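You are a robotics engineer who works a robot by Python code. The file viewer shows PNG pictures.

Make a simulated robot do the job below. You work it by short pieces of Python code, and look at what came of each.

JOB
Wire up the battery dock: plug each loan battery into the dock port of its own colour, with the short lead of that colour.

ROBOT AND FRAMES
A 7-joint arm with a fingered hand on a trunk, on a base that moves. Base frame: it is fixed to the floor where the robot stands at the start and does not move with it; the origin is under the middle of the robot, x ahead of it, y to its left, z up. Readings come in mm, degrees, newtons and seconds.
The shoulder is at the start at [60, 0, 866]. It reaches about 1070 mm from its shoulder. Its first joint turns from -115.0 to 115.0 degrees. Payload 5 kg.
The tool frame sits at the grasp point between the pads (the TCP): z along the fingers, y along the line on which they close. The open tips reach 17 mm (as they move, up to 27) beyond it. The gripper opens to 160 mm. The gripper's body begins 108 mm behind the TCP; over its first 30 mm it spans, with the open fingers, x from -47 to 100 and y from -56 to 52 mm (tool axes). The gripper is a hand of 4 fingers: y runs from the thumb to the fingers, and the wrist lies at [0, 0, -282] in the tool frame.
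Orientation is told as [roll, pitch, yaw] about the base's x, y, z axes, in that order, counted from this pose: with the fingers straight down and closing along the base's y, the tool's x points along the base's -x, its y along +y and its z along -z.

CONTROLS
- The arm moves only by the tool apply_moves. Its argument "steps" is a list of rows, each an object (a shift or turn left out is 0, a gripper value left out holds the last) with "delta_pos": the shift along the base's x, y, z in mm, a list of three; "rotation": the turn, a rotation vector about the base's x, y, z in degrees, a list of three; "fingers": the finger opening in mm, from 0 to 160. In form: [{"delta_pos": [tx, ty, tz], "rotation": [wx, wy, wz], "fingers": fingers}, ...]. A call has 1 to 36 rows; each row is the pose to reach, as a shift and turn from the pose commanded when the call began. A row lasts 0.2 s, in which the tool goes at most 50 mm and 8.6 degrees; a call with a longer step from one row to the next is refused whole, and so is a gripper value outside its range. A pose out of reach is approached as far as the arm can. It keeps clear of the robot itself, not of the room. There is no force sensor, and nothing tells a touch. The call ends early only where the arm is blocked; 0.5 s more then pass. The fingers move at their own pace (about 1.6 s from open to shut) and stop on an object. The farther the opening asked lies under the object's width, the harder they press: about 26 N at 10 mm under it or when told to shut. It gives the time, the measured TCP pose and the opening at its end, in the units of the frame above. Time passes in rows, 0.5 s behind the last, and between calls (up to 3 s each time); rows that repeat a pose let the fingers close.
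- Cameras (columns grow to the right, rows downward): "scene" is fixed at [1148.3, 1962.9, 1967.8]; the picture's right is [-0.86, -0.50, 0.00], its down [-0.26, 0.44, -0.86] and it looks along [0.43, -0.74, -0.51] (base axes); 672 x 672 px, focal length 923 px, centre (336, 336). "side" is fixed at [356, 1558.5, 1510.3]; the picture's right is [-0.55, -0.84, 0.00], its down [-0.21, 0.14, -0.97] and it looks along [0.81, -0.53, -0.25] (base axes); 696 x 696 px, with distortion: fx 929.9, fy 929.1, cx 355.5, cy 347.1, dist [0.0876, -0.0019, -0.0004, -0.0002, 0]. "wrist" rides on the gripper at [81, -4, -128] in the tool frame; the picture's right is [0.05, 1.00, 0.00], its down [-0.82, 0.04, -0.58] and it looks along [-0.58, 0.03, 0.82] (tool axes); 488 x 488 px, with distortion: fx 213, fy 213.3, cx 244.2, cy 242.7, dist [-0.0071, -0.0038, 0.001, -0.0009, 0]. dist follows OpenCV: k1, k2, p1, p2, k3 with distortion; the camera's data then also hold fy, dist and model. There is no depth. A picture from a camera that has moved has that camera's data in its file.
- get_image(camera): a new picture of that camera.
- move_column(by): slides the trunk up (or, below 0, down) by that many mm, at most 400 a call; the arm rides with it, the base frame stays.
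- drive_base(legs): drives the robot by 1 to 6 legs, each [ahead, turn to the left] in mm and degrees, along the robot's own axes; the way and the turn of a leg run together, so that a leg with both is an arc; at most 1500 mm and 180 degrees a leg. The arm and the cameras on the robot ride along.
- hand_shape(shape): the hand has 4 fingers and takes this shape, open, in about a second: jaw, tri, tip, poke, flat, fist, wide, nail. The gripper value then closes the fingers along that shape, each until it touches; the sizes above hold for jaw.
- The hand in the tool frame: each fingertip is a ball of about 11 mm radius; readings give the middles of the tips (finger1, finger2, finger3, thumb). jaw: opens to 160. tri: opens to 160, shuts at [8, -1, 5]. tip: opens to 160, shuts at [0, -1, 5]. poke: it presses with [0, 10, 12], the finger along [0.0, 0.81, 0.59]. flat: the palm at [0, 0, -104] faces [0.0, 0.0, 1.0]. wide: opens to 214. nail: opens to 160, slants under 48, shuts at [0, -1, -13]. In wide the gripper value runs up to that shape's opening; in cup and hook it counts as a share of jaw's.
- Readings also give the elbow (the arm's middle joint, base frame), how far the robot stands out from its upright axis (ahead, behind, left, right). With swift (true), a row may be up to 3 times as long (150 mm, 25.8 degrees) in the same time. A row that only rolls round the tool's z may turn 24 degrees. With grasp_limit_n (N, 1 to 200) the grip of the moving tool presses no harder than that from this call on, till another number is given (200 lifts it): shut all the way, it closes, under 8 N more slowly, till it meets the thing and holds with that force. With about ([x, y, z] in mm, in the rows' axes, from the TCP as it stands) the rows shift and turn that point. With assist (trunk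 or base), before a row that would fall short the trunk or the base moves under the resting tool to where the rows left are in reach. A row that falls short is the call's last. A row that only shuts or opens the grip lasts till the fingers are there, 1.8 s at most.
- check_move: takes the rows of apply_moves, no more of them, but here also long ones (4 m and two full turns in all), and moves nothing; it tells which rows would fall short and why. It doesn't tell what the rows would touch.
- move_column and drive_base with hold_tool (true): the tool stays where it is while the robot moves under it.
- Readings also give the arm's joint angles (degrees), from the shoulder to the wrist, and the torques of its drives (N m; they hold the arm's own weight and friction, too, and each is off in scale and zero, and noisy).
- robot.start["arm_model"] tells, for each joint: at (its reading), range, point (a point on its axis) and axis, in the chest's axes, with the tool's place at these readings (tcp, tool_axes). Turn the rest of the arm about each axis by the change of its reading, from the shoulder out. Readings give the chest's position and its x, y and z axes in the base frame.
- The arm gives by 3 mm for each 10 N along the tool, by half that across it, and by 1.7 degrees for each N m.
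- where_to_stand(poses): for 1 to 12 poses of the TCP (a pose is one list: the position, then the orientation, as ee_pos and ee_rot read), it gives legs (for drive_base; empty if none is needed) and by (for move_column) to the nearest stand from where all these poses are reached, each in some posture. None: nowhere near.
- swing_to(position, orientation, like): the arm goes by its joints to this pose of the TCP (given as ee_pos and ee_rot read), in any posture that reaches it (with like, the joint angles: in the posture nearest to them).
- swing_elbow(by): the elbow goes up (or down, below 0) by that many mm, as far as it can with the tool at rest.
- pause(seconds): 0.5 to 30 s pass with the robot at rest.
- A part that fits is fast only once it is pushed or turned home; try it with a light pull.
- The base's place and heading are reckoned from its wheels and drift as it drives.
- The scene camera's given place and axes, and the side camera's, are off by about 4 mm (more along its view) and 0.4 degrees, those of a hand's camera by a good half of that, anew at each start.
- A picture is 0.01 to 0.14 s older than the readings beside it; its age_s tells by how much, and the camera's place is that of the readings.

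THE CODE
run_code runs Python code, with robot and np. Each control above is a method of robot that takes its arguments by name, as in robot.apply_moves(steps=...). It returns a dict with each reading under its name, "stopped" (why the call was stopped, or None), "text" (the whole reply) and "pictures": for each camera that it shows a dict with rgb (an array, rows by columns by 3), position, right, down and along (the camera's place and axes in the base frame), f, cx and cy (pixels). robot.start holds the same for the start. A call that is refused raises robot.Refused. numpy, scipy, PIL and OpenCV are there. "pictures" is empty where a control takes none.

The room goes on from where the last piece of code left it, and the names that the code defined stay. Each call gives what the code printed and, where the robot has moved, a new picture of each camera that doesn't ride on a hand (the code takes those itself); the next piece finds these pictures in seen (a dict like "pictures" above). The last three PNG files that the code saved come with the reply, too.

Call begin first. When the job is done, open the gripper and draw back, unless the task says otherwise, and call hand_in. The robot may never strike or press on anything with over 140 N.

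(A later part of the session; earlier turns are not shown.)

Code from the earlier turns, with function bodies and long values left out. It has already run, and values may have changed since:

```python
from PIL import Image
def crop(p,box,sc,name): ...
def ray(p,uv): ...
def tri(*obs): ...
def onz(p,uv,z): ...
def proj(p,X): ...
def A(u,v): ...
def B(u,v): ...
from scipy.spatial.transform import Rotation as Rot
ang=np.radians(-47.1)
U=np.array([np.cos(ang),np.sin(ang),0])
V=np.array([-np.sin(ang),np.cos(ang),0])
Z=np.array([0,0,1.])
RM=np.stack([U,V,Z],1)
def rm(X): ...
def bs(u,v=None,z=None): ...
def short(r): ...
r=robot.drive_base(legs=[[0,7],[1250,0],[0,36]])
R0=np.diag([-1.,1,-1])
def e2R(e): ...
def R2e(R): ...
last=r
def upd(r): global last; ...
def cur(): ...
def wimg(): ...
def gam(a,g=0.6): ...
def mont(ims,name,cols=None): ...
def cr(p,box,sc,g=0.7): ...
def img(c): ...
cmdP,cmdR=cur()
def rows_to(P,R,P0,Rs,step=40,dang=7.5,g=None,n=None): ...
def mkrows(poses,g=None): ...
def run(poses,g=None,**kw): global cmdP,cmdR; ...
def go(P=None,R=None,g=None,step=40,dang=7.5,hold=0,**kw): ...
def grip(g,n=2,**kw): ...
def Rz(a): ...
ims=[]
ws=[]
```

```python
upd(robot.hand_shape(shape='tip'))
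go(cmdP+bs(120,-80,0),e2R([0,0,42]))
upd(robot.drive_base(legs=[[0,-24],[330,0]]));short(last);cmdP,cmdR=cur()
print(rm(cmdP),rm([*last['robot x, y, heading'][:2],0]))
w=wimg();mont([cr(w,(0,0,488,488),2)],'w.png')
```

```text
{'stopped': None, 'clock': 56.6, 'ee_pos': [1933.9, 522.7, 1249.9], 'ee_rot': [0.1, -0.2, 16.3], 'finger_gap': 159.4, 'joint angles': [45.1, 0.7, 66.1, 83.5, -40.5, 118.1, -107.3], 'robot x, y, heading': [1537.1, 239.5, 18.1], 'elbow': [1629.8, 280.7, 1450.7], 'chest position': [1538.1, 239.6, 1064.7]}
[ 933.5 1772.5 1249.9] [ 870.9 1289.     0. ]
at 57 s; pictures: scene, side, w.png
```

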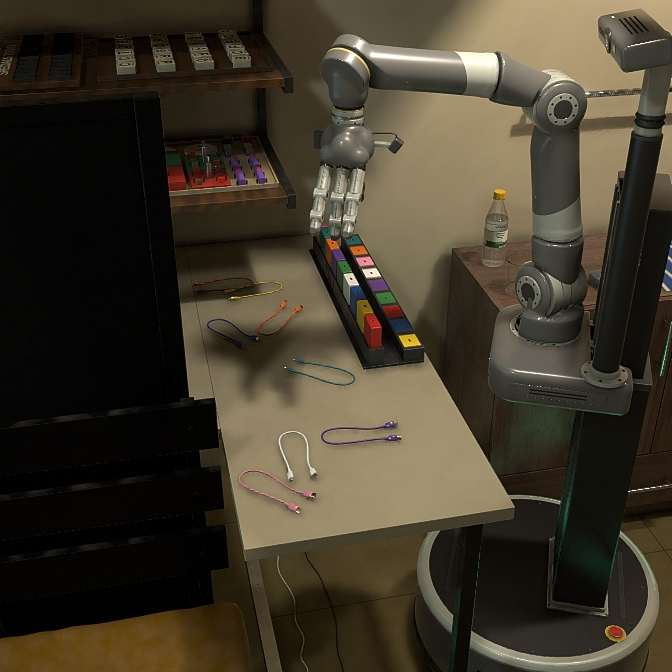

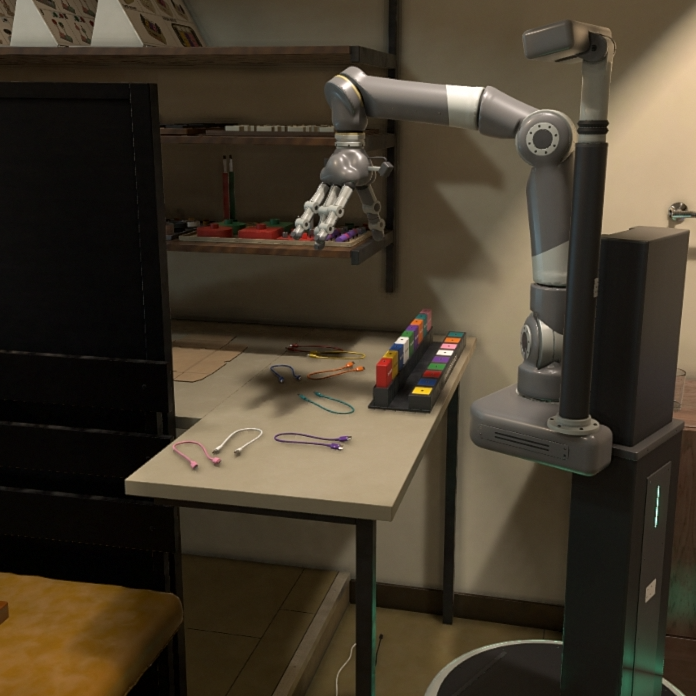

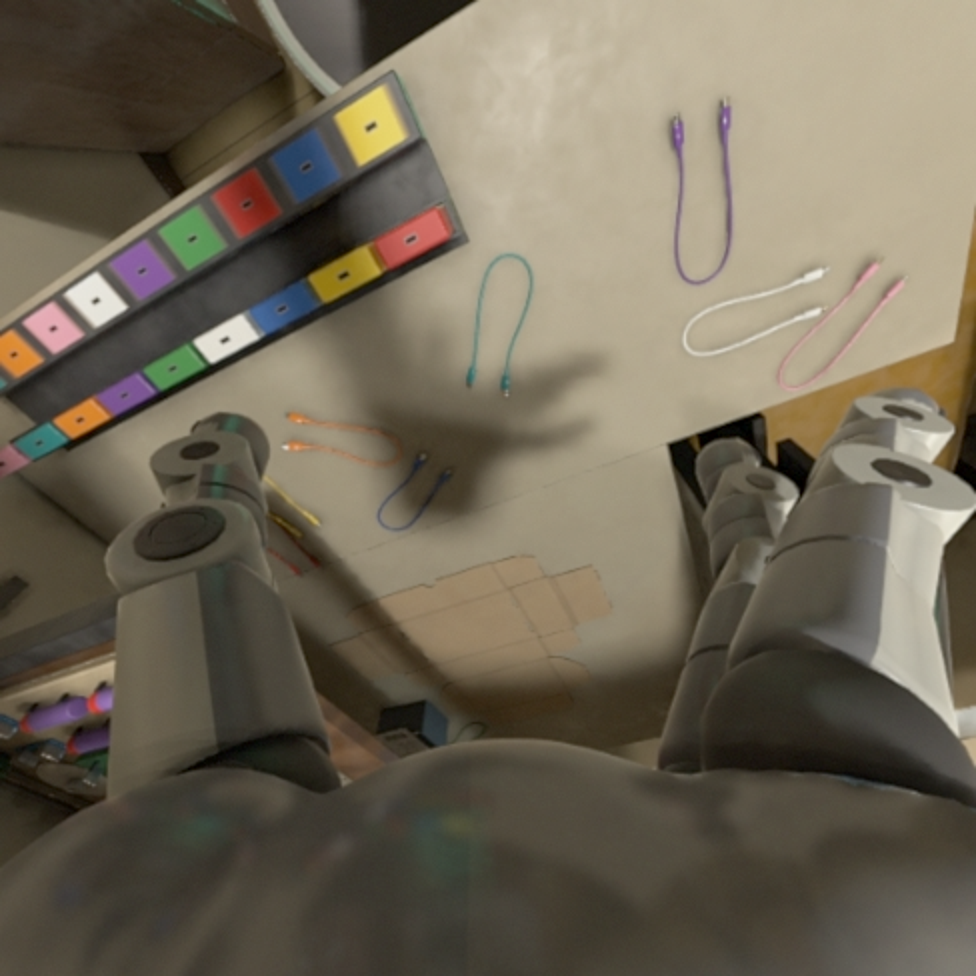

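```python
def RR(yaw=0,pitch=0,roll=0):
    # yaw 0: camera on robot side, tool -x along V ; pitch>0: fingers point toward tool's -x heading ; 
    return Rz(42.9+yaw)@Rot.from_euler('y',-pitch,degrees=True).as_matrix()@Rot.from_euler('x',roll,degrees=True).as_matrix()@R0
SV=[]
for u_ in [1080,1280,1470]:
    go(bs(u_,1680,1080),RR(0,10));short(last)
    SV.append(wimg())
for i,w in enumerate(SV): mont([cr(w,(0,0,488,400),2.5)],f's{i}.png')
```

```text
{'stopped': None, 'clock': 58.5, 'ee_pos': [1965.5, 352.2, 1078.8], 'ee_rot': [0.1, -10.2, 42.8], 'finger_gap': 159.4, 'joint angles': [39.5, -14.4, 27.0, 122.0, -6.6, 74.7, -154.3], 'robot x, y, heading': [1536.9, 239.4, 18.1], 'elbow': [1546.2, 296.5, 1448.0], 'chest position': [1538.1, 240.0, 1064.6]}
{'stopped': None, 'clock': 59.9, 'ee_pos': [2102.0, 205.1, 1082.3], 'ee_rot': [0.1, -10.1, 42.8], 'finger_gap': 159.4, 'joint angles': [44.3, 8.4, 17.7, 99.8, -16.1, 78.1, -166.2], 'robot x, y, heading': [1536.9, 239.4, 18.1], 'elbow': [1685.6, 227.1, 1444.6], 'chest position': [1537.8, 239.9, 1064.6]}
{'stopped': None, 'clock': 61.3, 'ee_pos': [2230.4, 65.9, 1080.3], 'ee_rot': [0.1, -10.1, 42.8], 'finger_gap': 159.4, 'joint angles': [55.9, 36.0, 30.5, 63.7, -37.4, 94.2, -173.1], 'robot x, y, heading': [1536.9, 239.4, 18.1], 'elbow': [1808.2, 115.2, 1357.6], 'chest position': [1537.9, 239.9, 1064.6]}
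at 61 s; pictures: scene, side, s0.png, s1.png, s2.png
```

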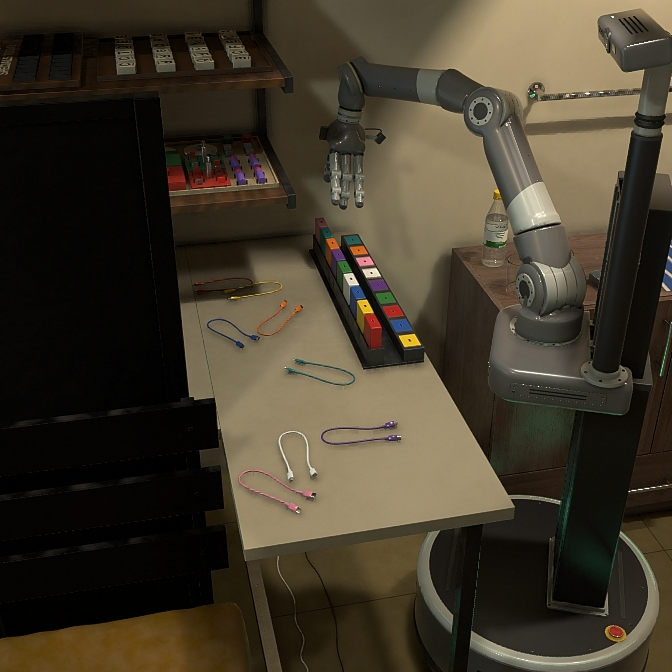

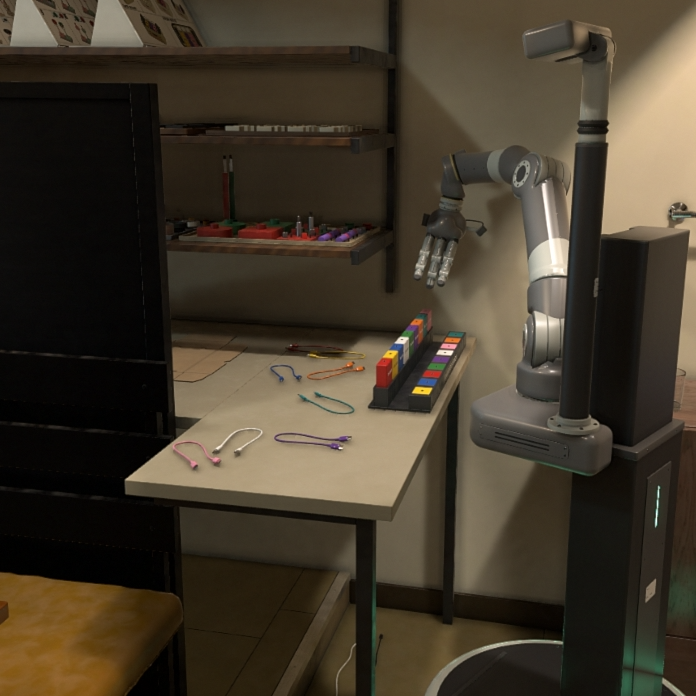

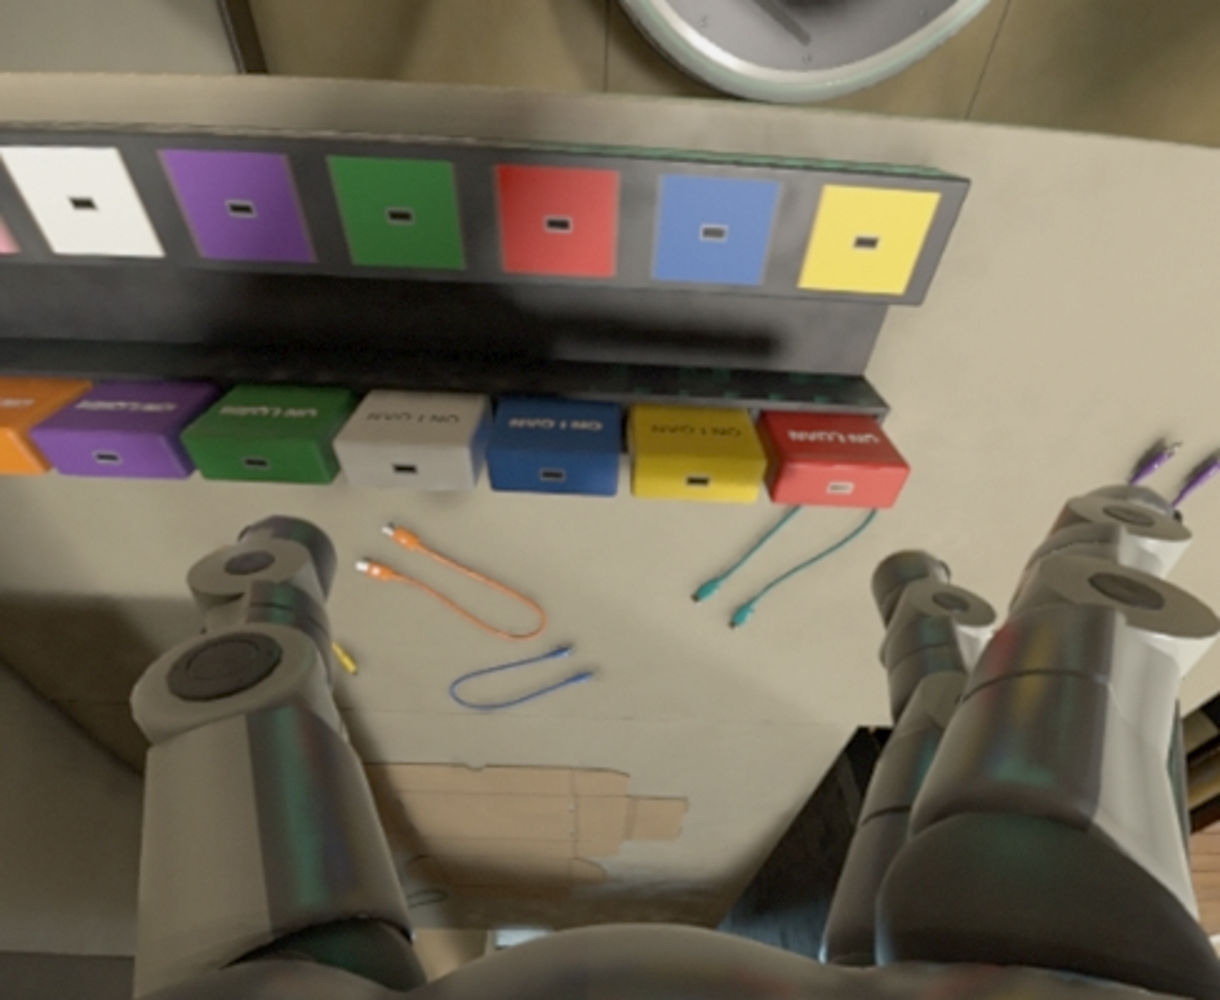

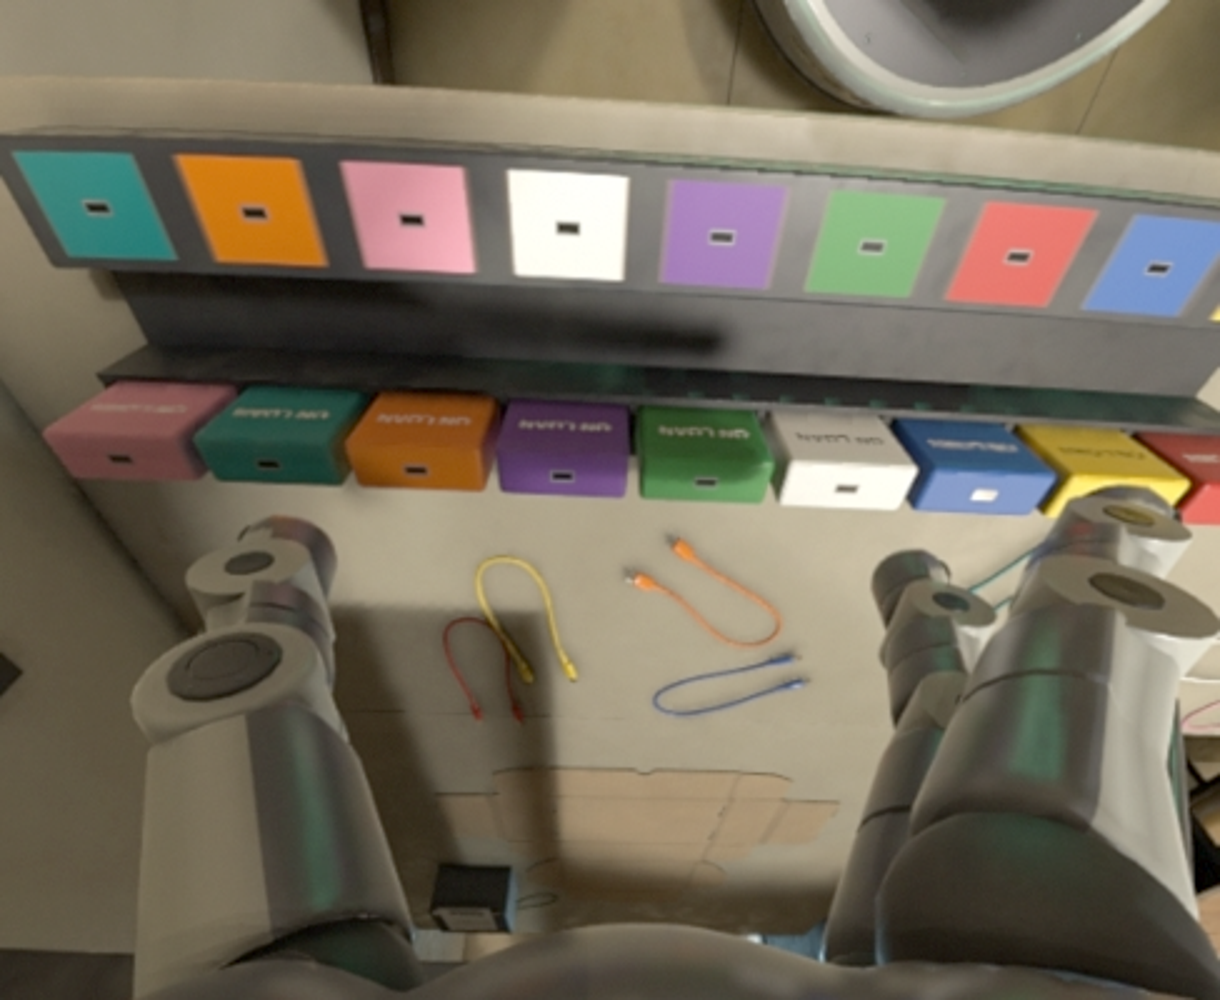

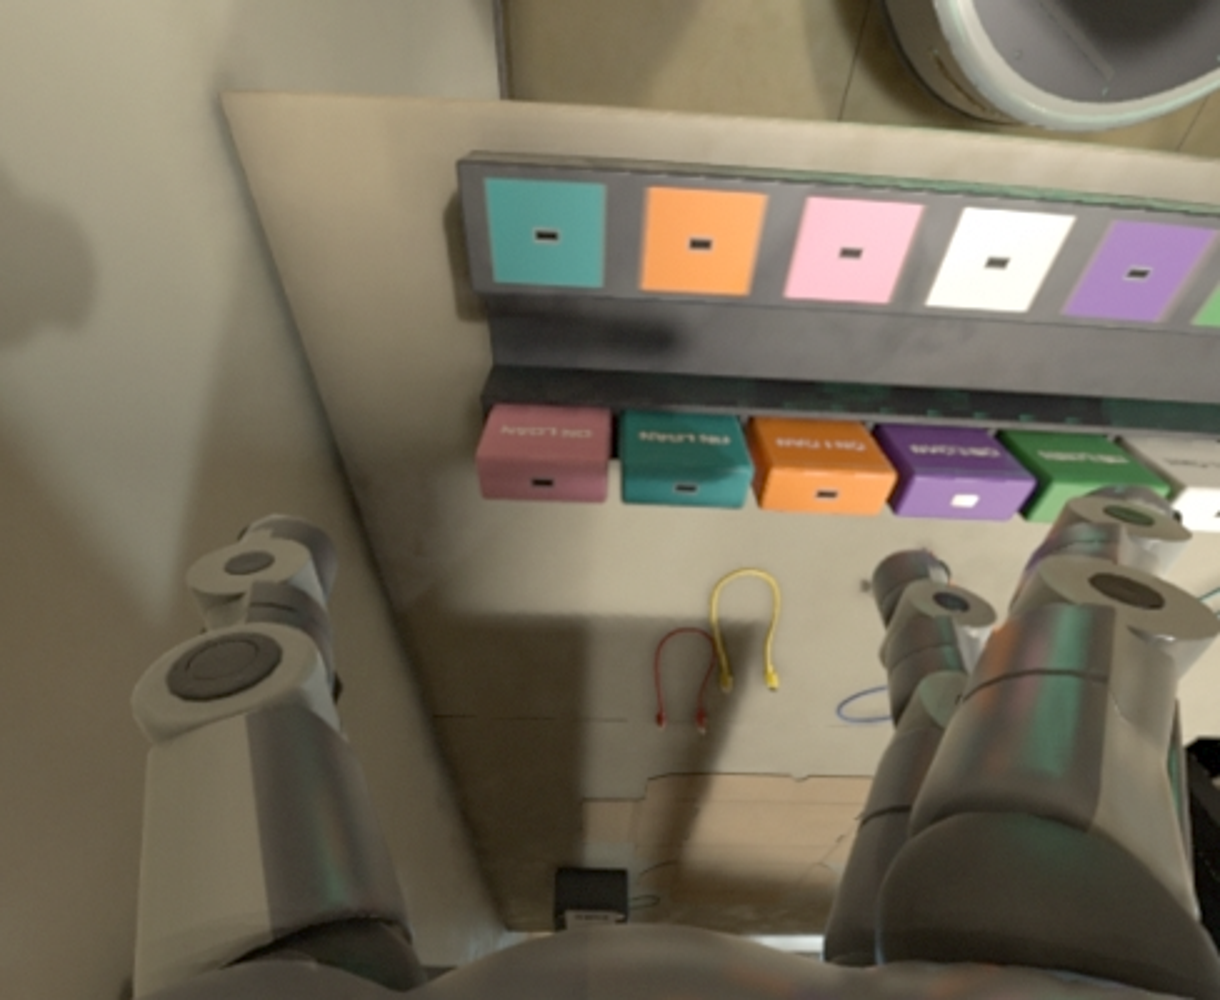

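```python
def W(u,v,sc=2.5):return (u/sc-.5+.5/sc,v/sc-.5+.5/sc)
X,e=tri((SV[1],W(555,900)),(SV[2],W(660,902)),(SV[0],W(446,897)));print(rm(X),e)
for w_,uv in [(SV[1],W(555,900)),(SV[2],W(660,902)),(SV[2],W(557,870)),(SV[2],W(627,870))]: print(rm(onz(w_,uv,878)))
X,e=tri((SV[1],W(512,866)),(SV[2],W(627,870)));print(rm(X),e)
mont([cr(SV[1],(150,320,250,390),8,.5),cr(SV[2],(200,320,300,390),8,.5)],'a.png',1)
```

```text
[1333.  2656.7  888.6] [1.1601358611206423, 0.6053263087008627, 0.6961790239788372]
[1335.8 2693.2  878. ]
[1327.5 2693.7  878. ]
[1521.1 2530.6  878. ]
[1403.2 2522.7  878. ]
[1403.5 2517.9  878.5] [1.0122014361827156, 1.012201436182396]
at 61 s; pictures: a.png
```

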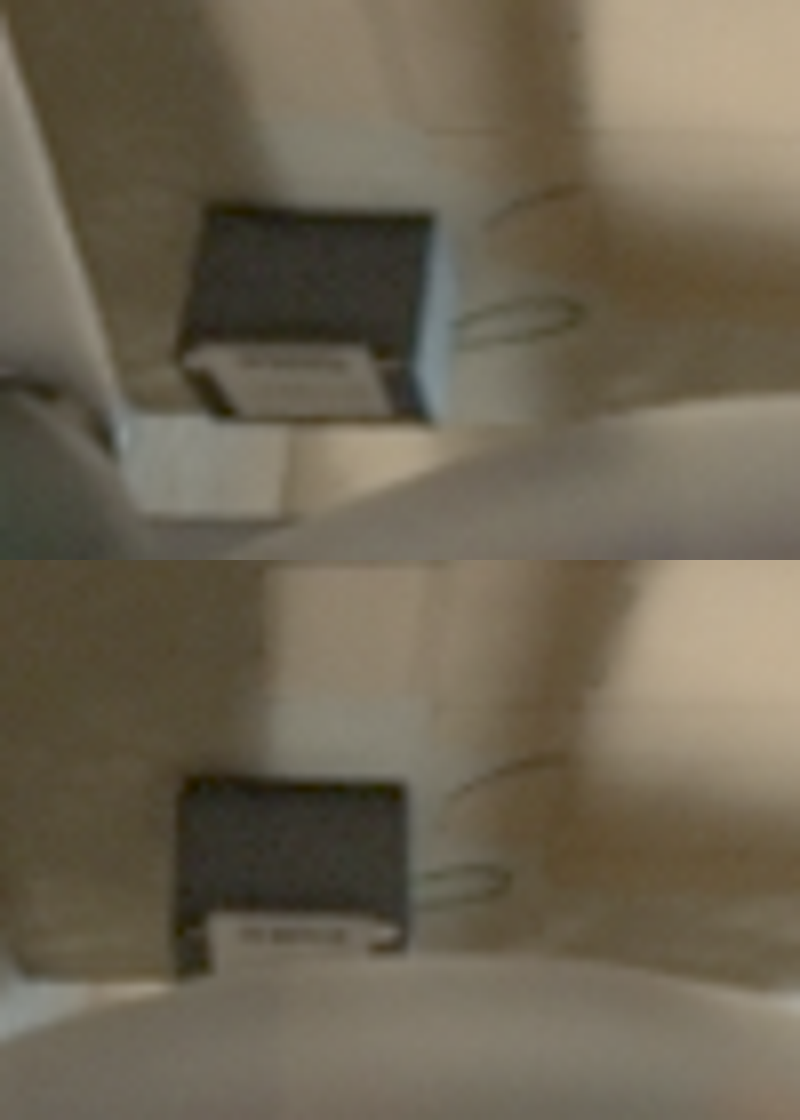

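```python
go(bs(1100,1700,1100),RR(0,10))
go(bs(760,1760,1000),RR(-10,0));short(last)
PV=[wimg()]
go(bs(730,1800,925),RR(-10,0));short(last)
PV.append(wimg())
go(bs(730,1830,925),RR(-10,25));short(last)
PV.append(wimg())
for i,w in enumerate(PV): mont([cr(w,(60,0,428,300),3.3)],f's{i}.png')
```

```text
{'stopped': None, 'clock': 66.0, 'ee_pos': [1804.4, 638.3, 998.8], 'ee_rot': [-0.3, 0.2, 33.1], 'finger_gap': 159.4, 'joint angles': [19.2, 13.5, 69.5, 114.7, -34.6, 72.4, -68.4], 'robot x, y, heading': [1536.9, 239.4, 18.1], 'elbow': [1698.6, 290.9, 1436.9], 'chest position': [1538.1, 239.7, 1064.5]}
{'stopped': None, 'clock': 67.1, 'ee_pos': [1815.8, 688.9, 925.7], 'ee_rot': [-0.3, 0.2, 33.1], 'finger_gap': 159.4, 'joint angles': [1.9, 28.4, 57.9, 110.9, -47.1, 66.9, -54.0], 'robot x, y, heading': [1536.9, 239.4, 18.1], 'elbow': [1780.5, 341.8, 1393.7], 'chest position': [1537.9, 239.3, 1064.5]}
{'stopped': None, 'clock': 68.4, 'ee_pos': [1838.3, 711.4, 925.6], 'ee_rot': [-0.1, -24.9, 32.7], 'finger_gap': 159.4, 'joint angles': [-6.5, 16.3, 50.4, 124.9, -63.8, 41.7, -20.2], 'robot x, y, heading': [1537.0, 239.5, 18.1], 'elbow': [1703.1, 341.4, 1429.0], 'chest position': [1538.4, 239.8, 1064.5]}
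at 68 s; pictures: scene, side, s0.png, s1.png, s2.png
```

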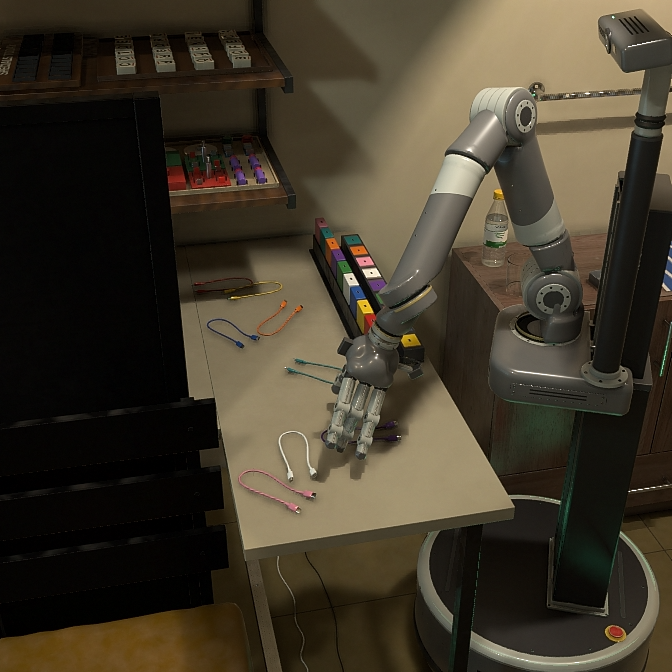

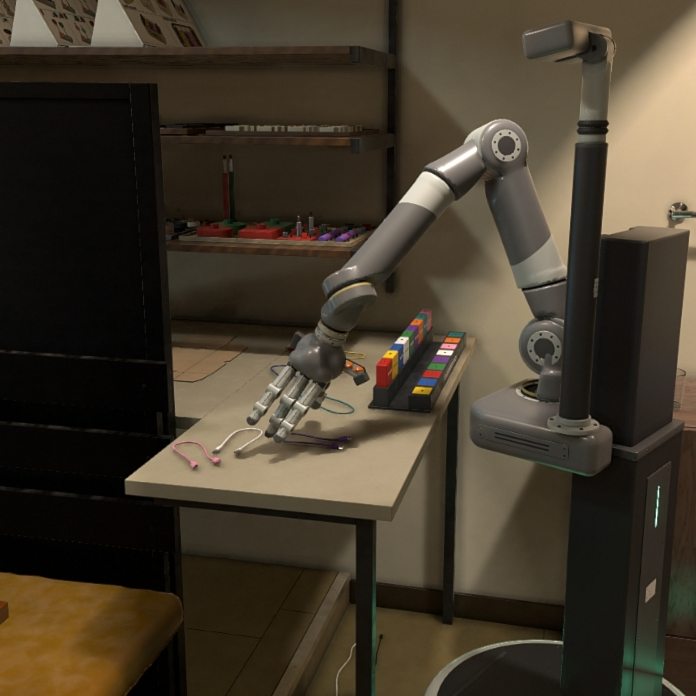

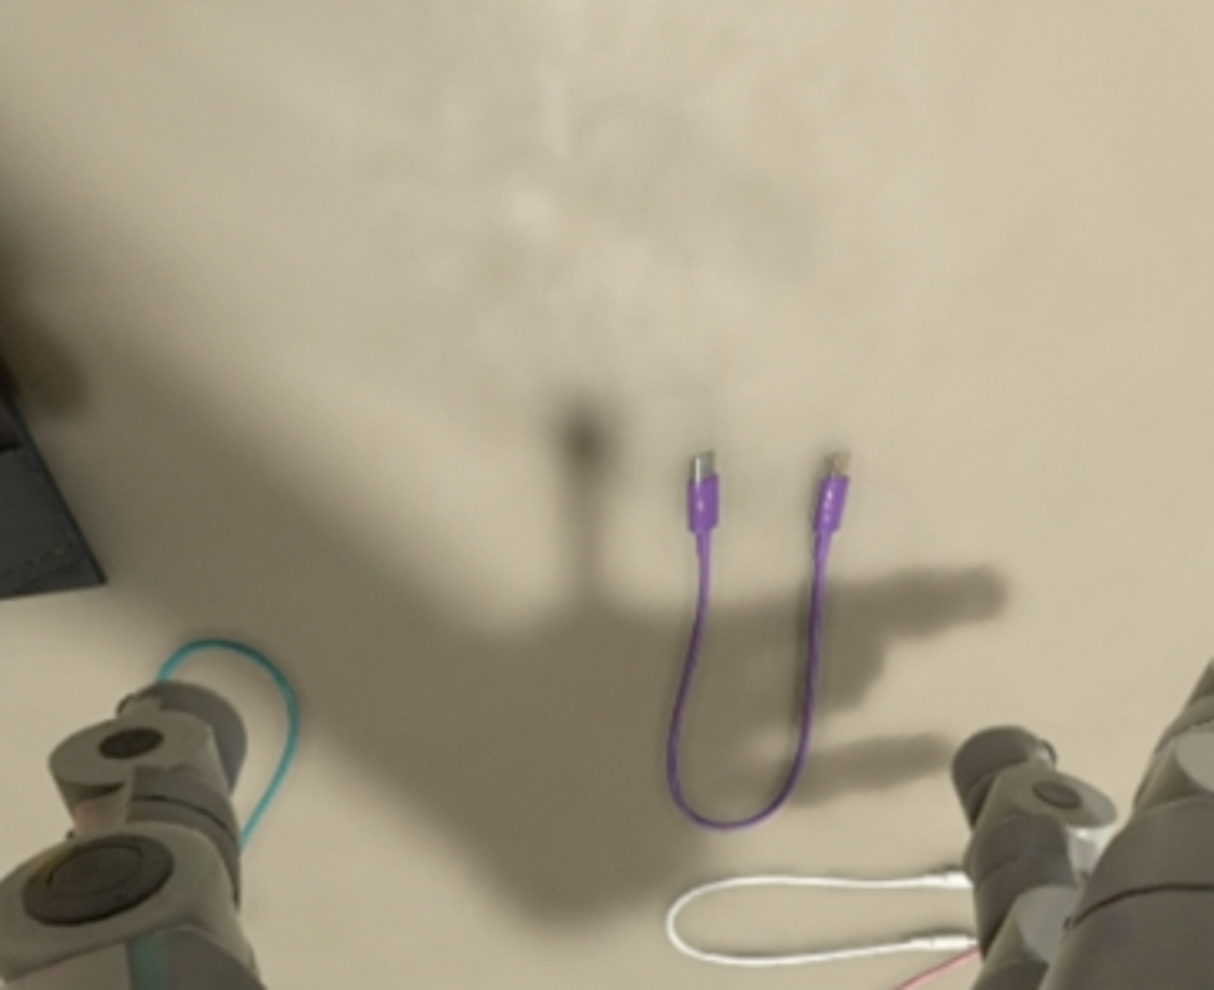

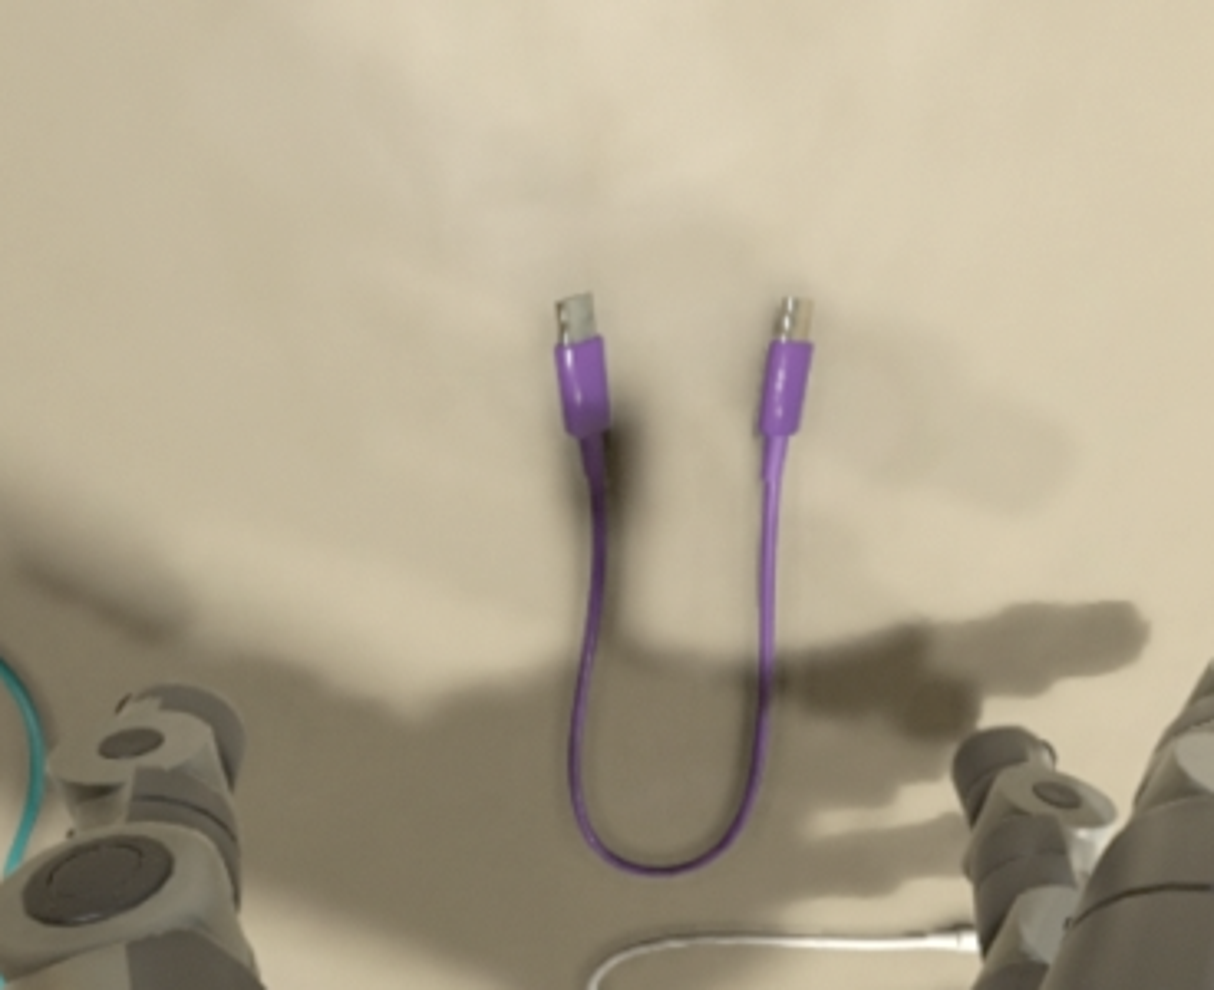

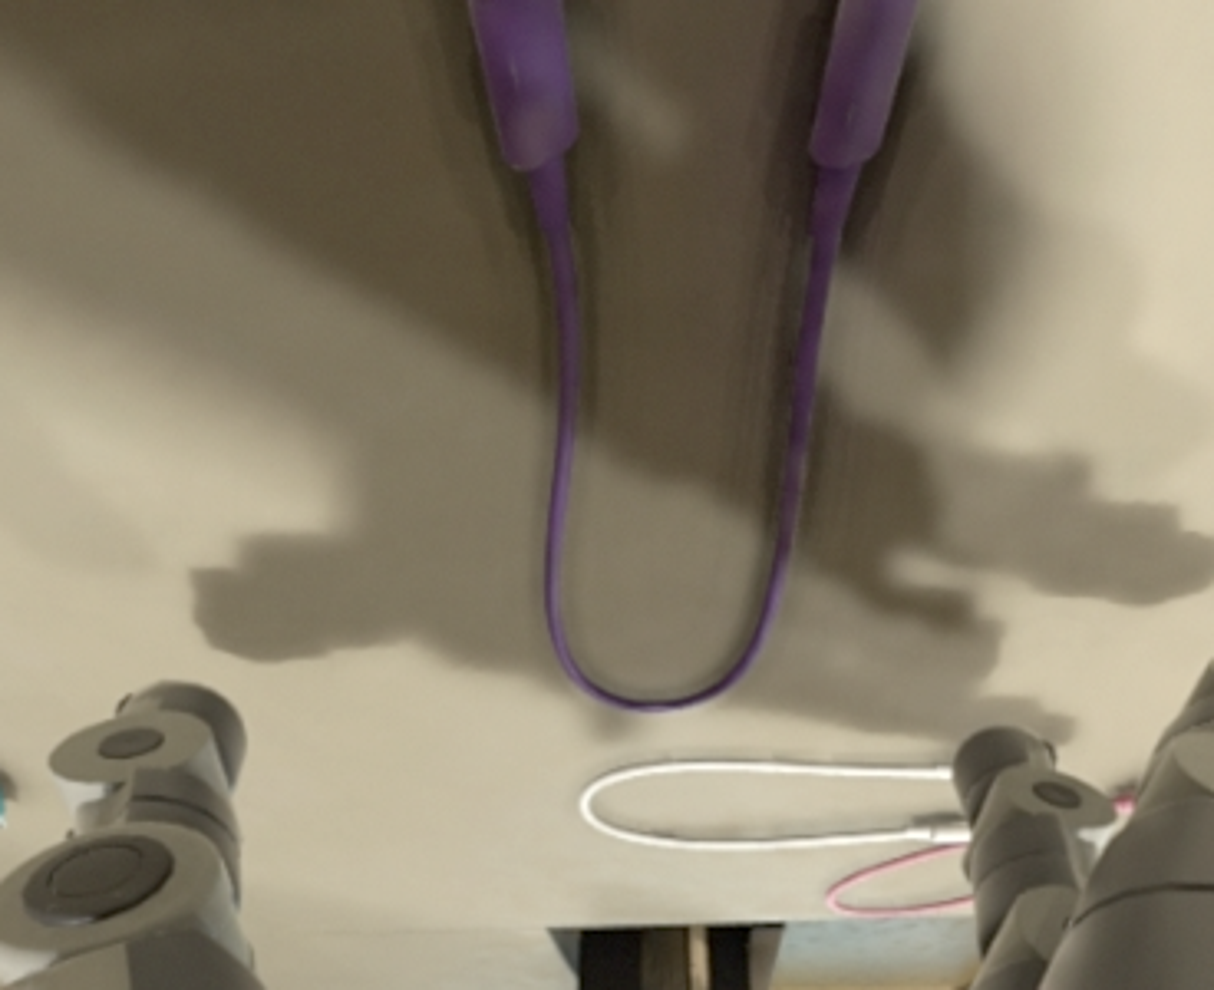

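```python
go(bs(715,1780,925),RR(-10,30));PV.append(wimg())
go(bs(715,1745,925),RR(-10,38));PV.append(wimg());short(last)
go(bs(715,1790,925),RR(-10,10));PV.append(wimg())
def look(w,X,half=45,sc=8,g=0.7):
    c=np.round(proj(w,X)[0]).astype(int)
    return cr(w,(c[0]-half,c[1]-half,c[0]+half,c[1]+half),sc,g)
for i,w in enumerate(PV[3:]): mont([cr(w,(140,0,360,200),5)],f's{i}.png')
```

```text
{'stopped': None, 'clock': 70.0, 'ee_pos': [1765.4, 664.9, 925.0], 'ee_rot': [0.1, -38.2, 32.8], 'finger_gap': 159.4, 'joint angles': [-18.2, 4.3, 50.6, 142.8, -87.3, 39.3, 19.8], 'robot x, y, heading': [1537.0, 239.4, 18.1], 'elbow': [1623.2, 313.3, 1447.6], 'chest position': [1538.2, 239.7, 1064.4]}
at 71 s; pictures: scene, side, s0.png, s1.png, s2.png
```

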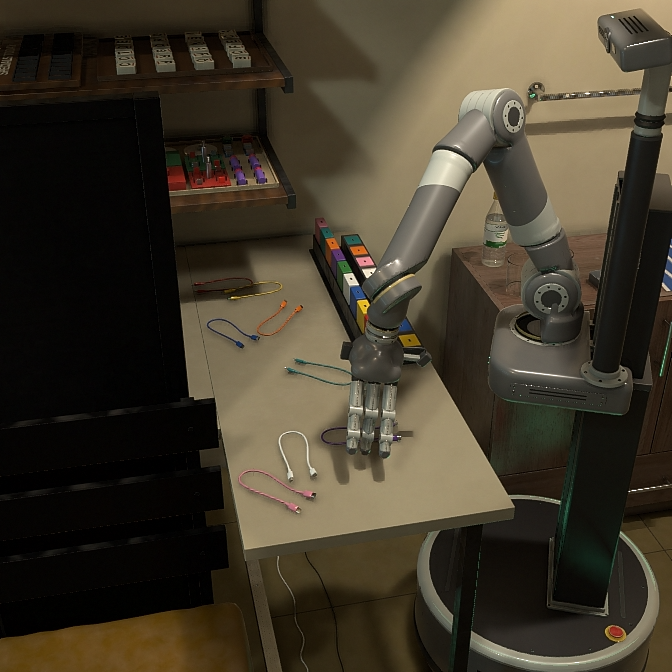

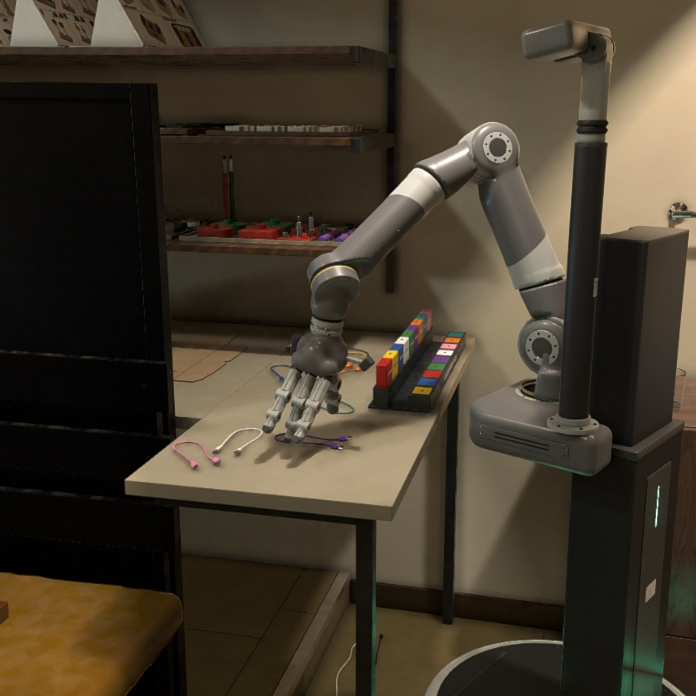

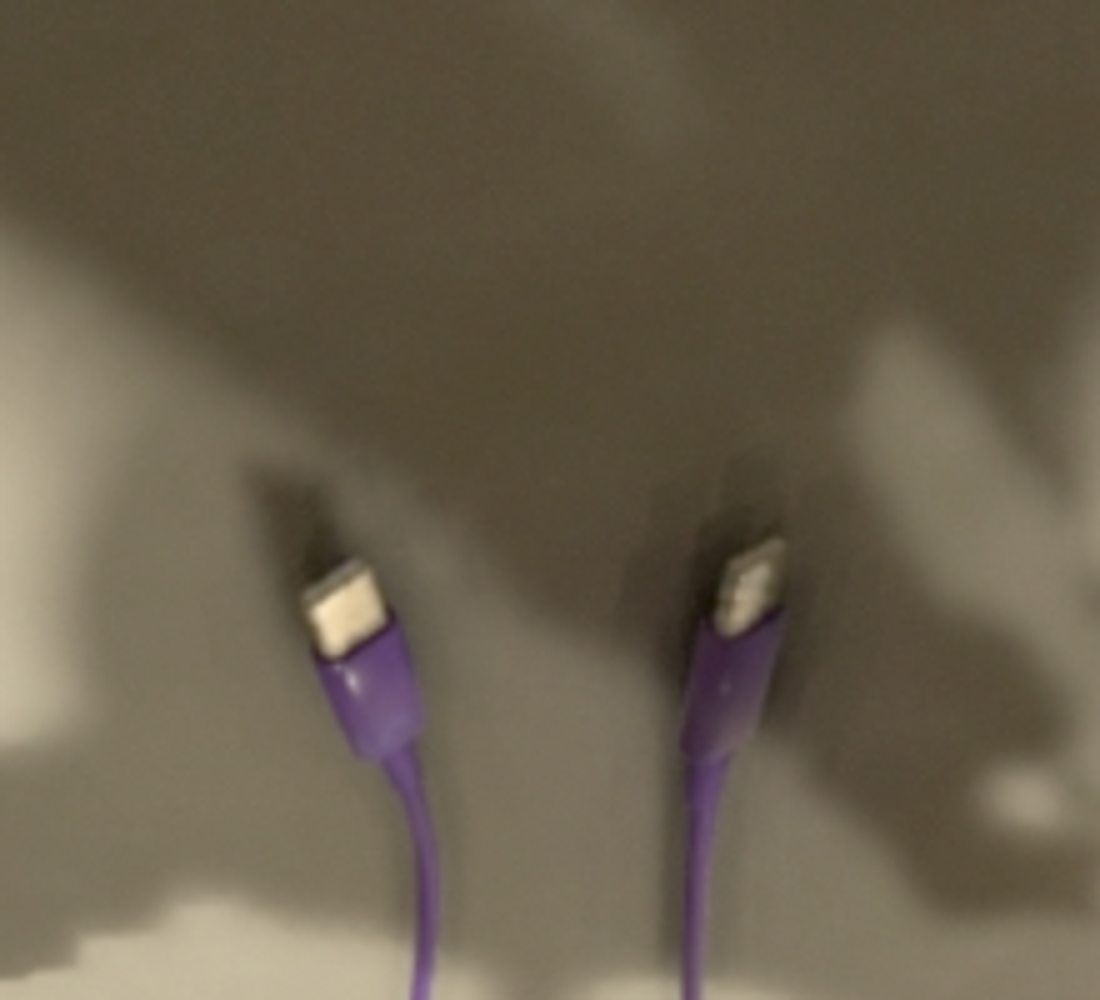

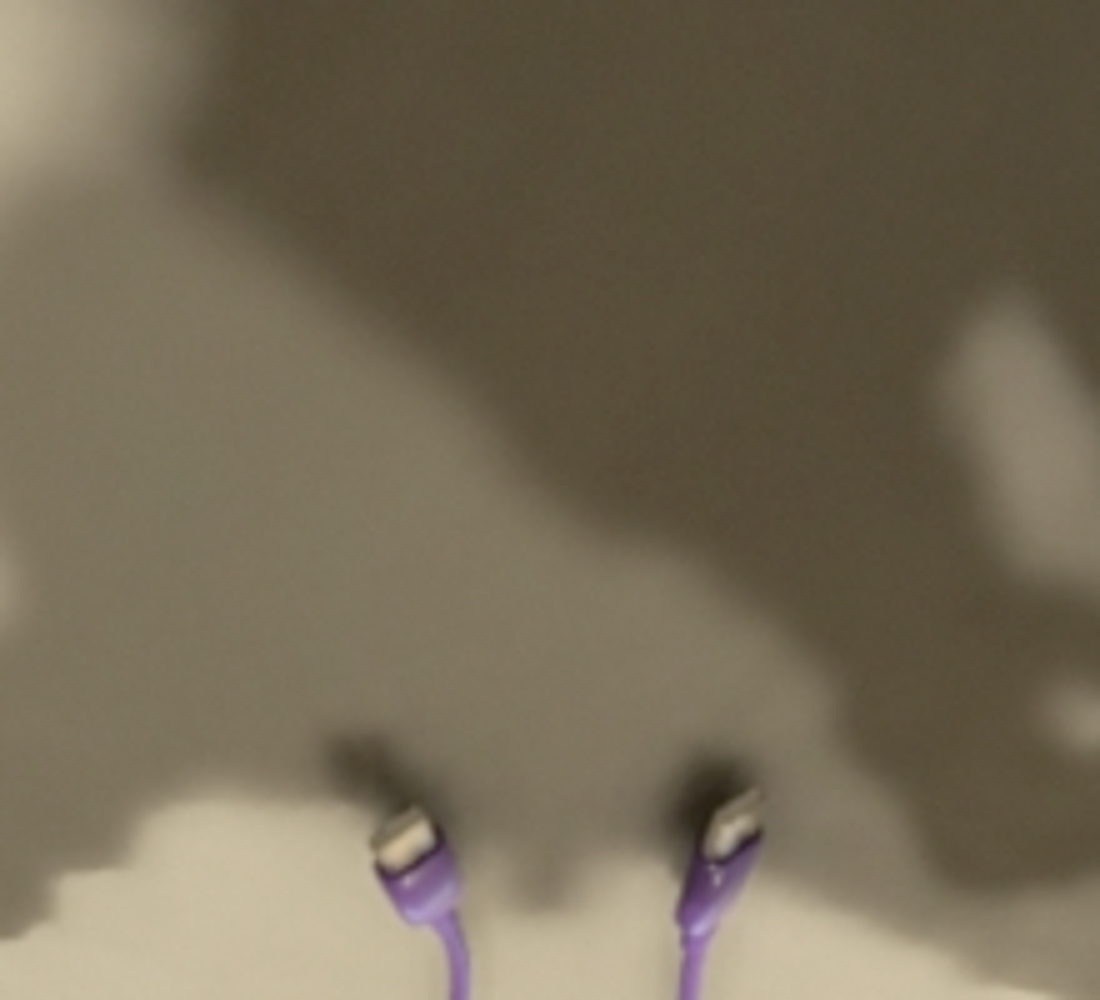

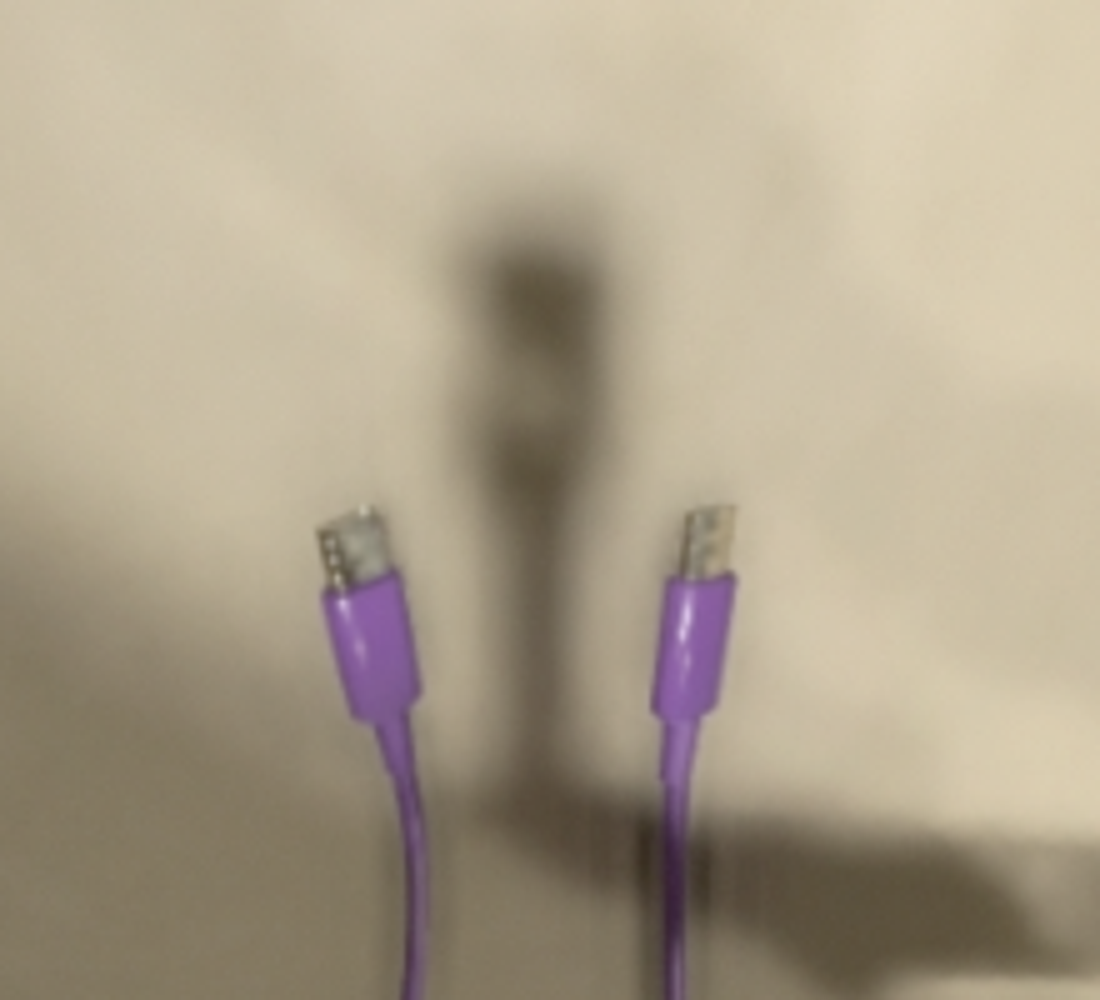

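```python
go(bs(760,1760,1080),RR(-10,10))
CAL=list(SV)
for (u_,v_,z_,ya,pi,ro) in [(1050,1720,1060,-20,0,0),(1100,1700,1050,-60,-10,0),(1200,1700,1060,-90,0,0),(1300,1690,1070,-110,10,10),(1400,1680,1050,-70,-15,-10),(1450,1700,1060,-30,-5,0),(1300,1730,1050,-15,25,0),(1150,1740,1050,-15,30,10),(1150,1740,1060,-25,-15,-10),(1050,1760,1060,-10,5,15)]:
    go(bs(u_,v_,z_),RR(ya,pi,ro),hold=1);CAL.append(wimg());print(last['joint angles'])
mont([gam(w)[:380] for w in CAL[3:]],'a.png',4)
```

```text
[24.7, -2.6, 26.8, 114.5, -21.3, 79.8, -116.4]
[27.9, 5.8, 21.5, 107.7, -24.0, 90.3, -88.9]
[29.8, 6.8, 15.5, 104.1, -25.5, 81.8, -62.0]
[31.9, 6.7, 10.5, 104.0, -24.6, 66.0, -42.3]
[34.4, 43.4, 11.8, 52.9, -58.0, 127.4, -116.7]
[41.0, 42.3, 20.7, 52.8, -52.1, 111.7, -146.3]
[67.6, 9.8, 42.7, 108.4, -2.6, 52.1, -146.9]
[67.8, -8.0, 43.0, 125.6, 27.5, 56.3, -167.5]
[41.1, 24.5, 52.3, 92.0, -61.5, 109.7, -111.3]
[71.9, 9.6, 72.6, 109.4, -15.3, 79.2, -130.3]
at 90 s; pictures: scene, side, a.png
```

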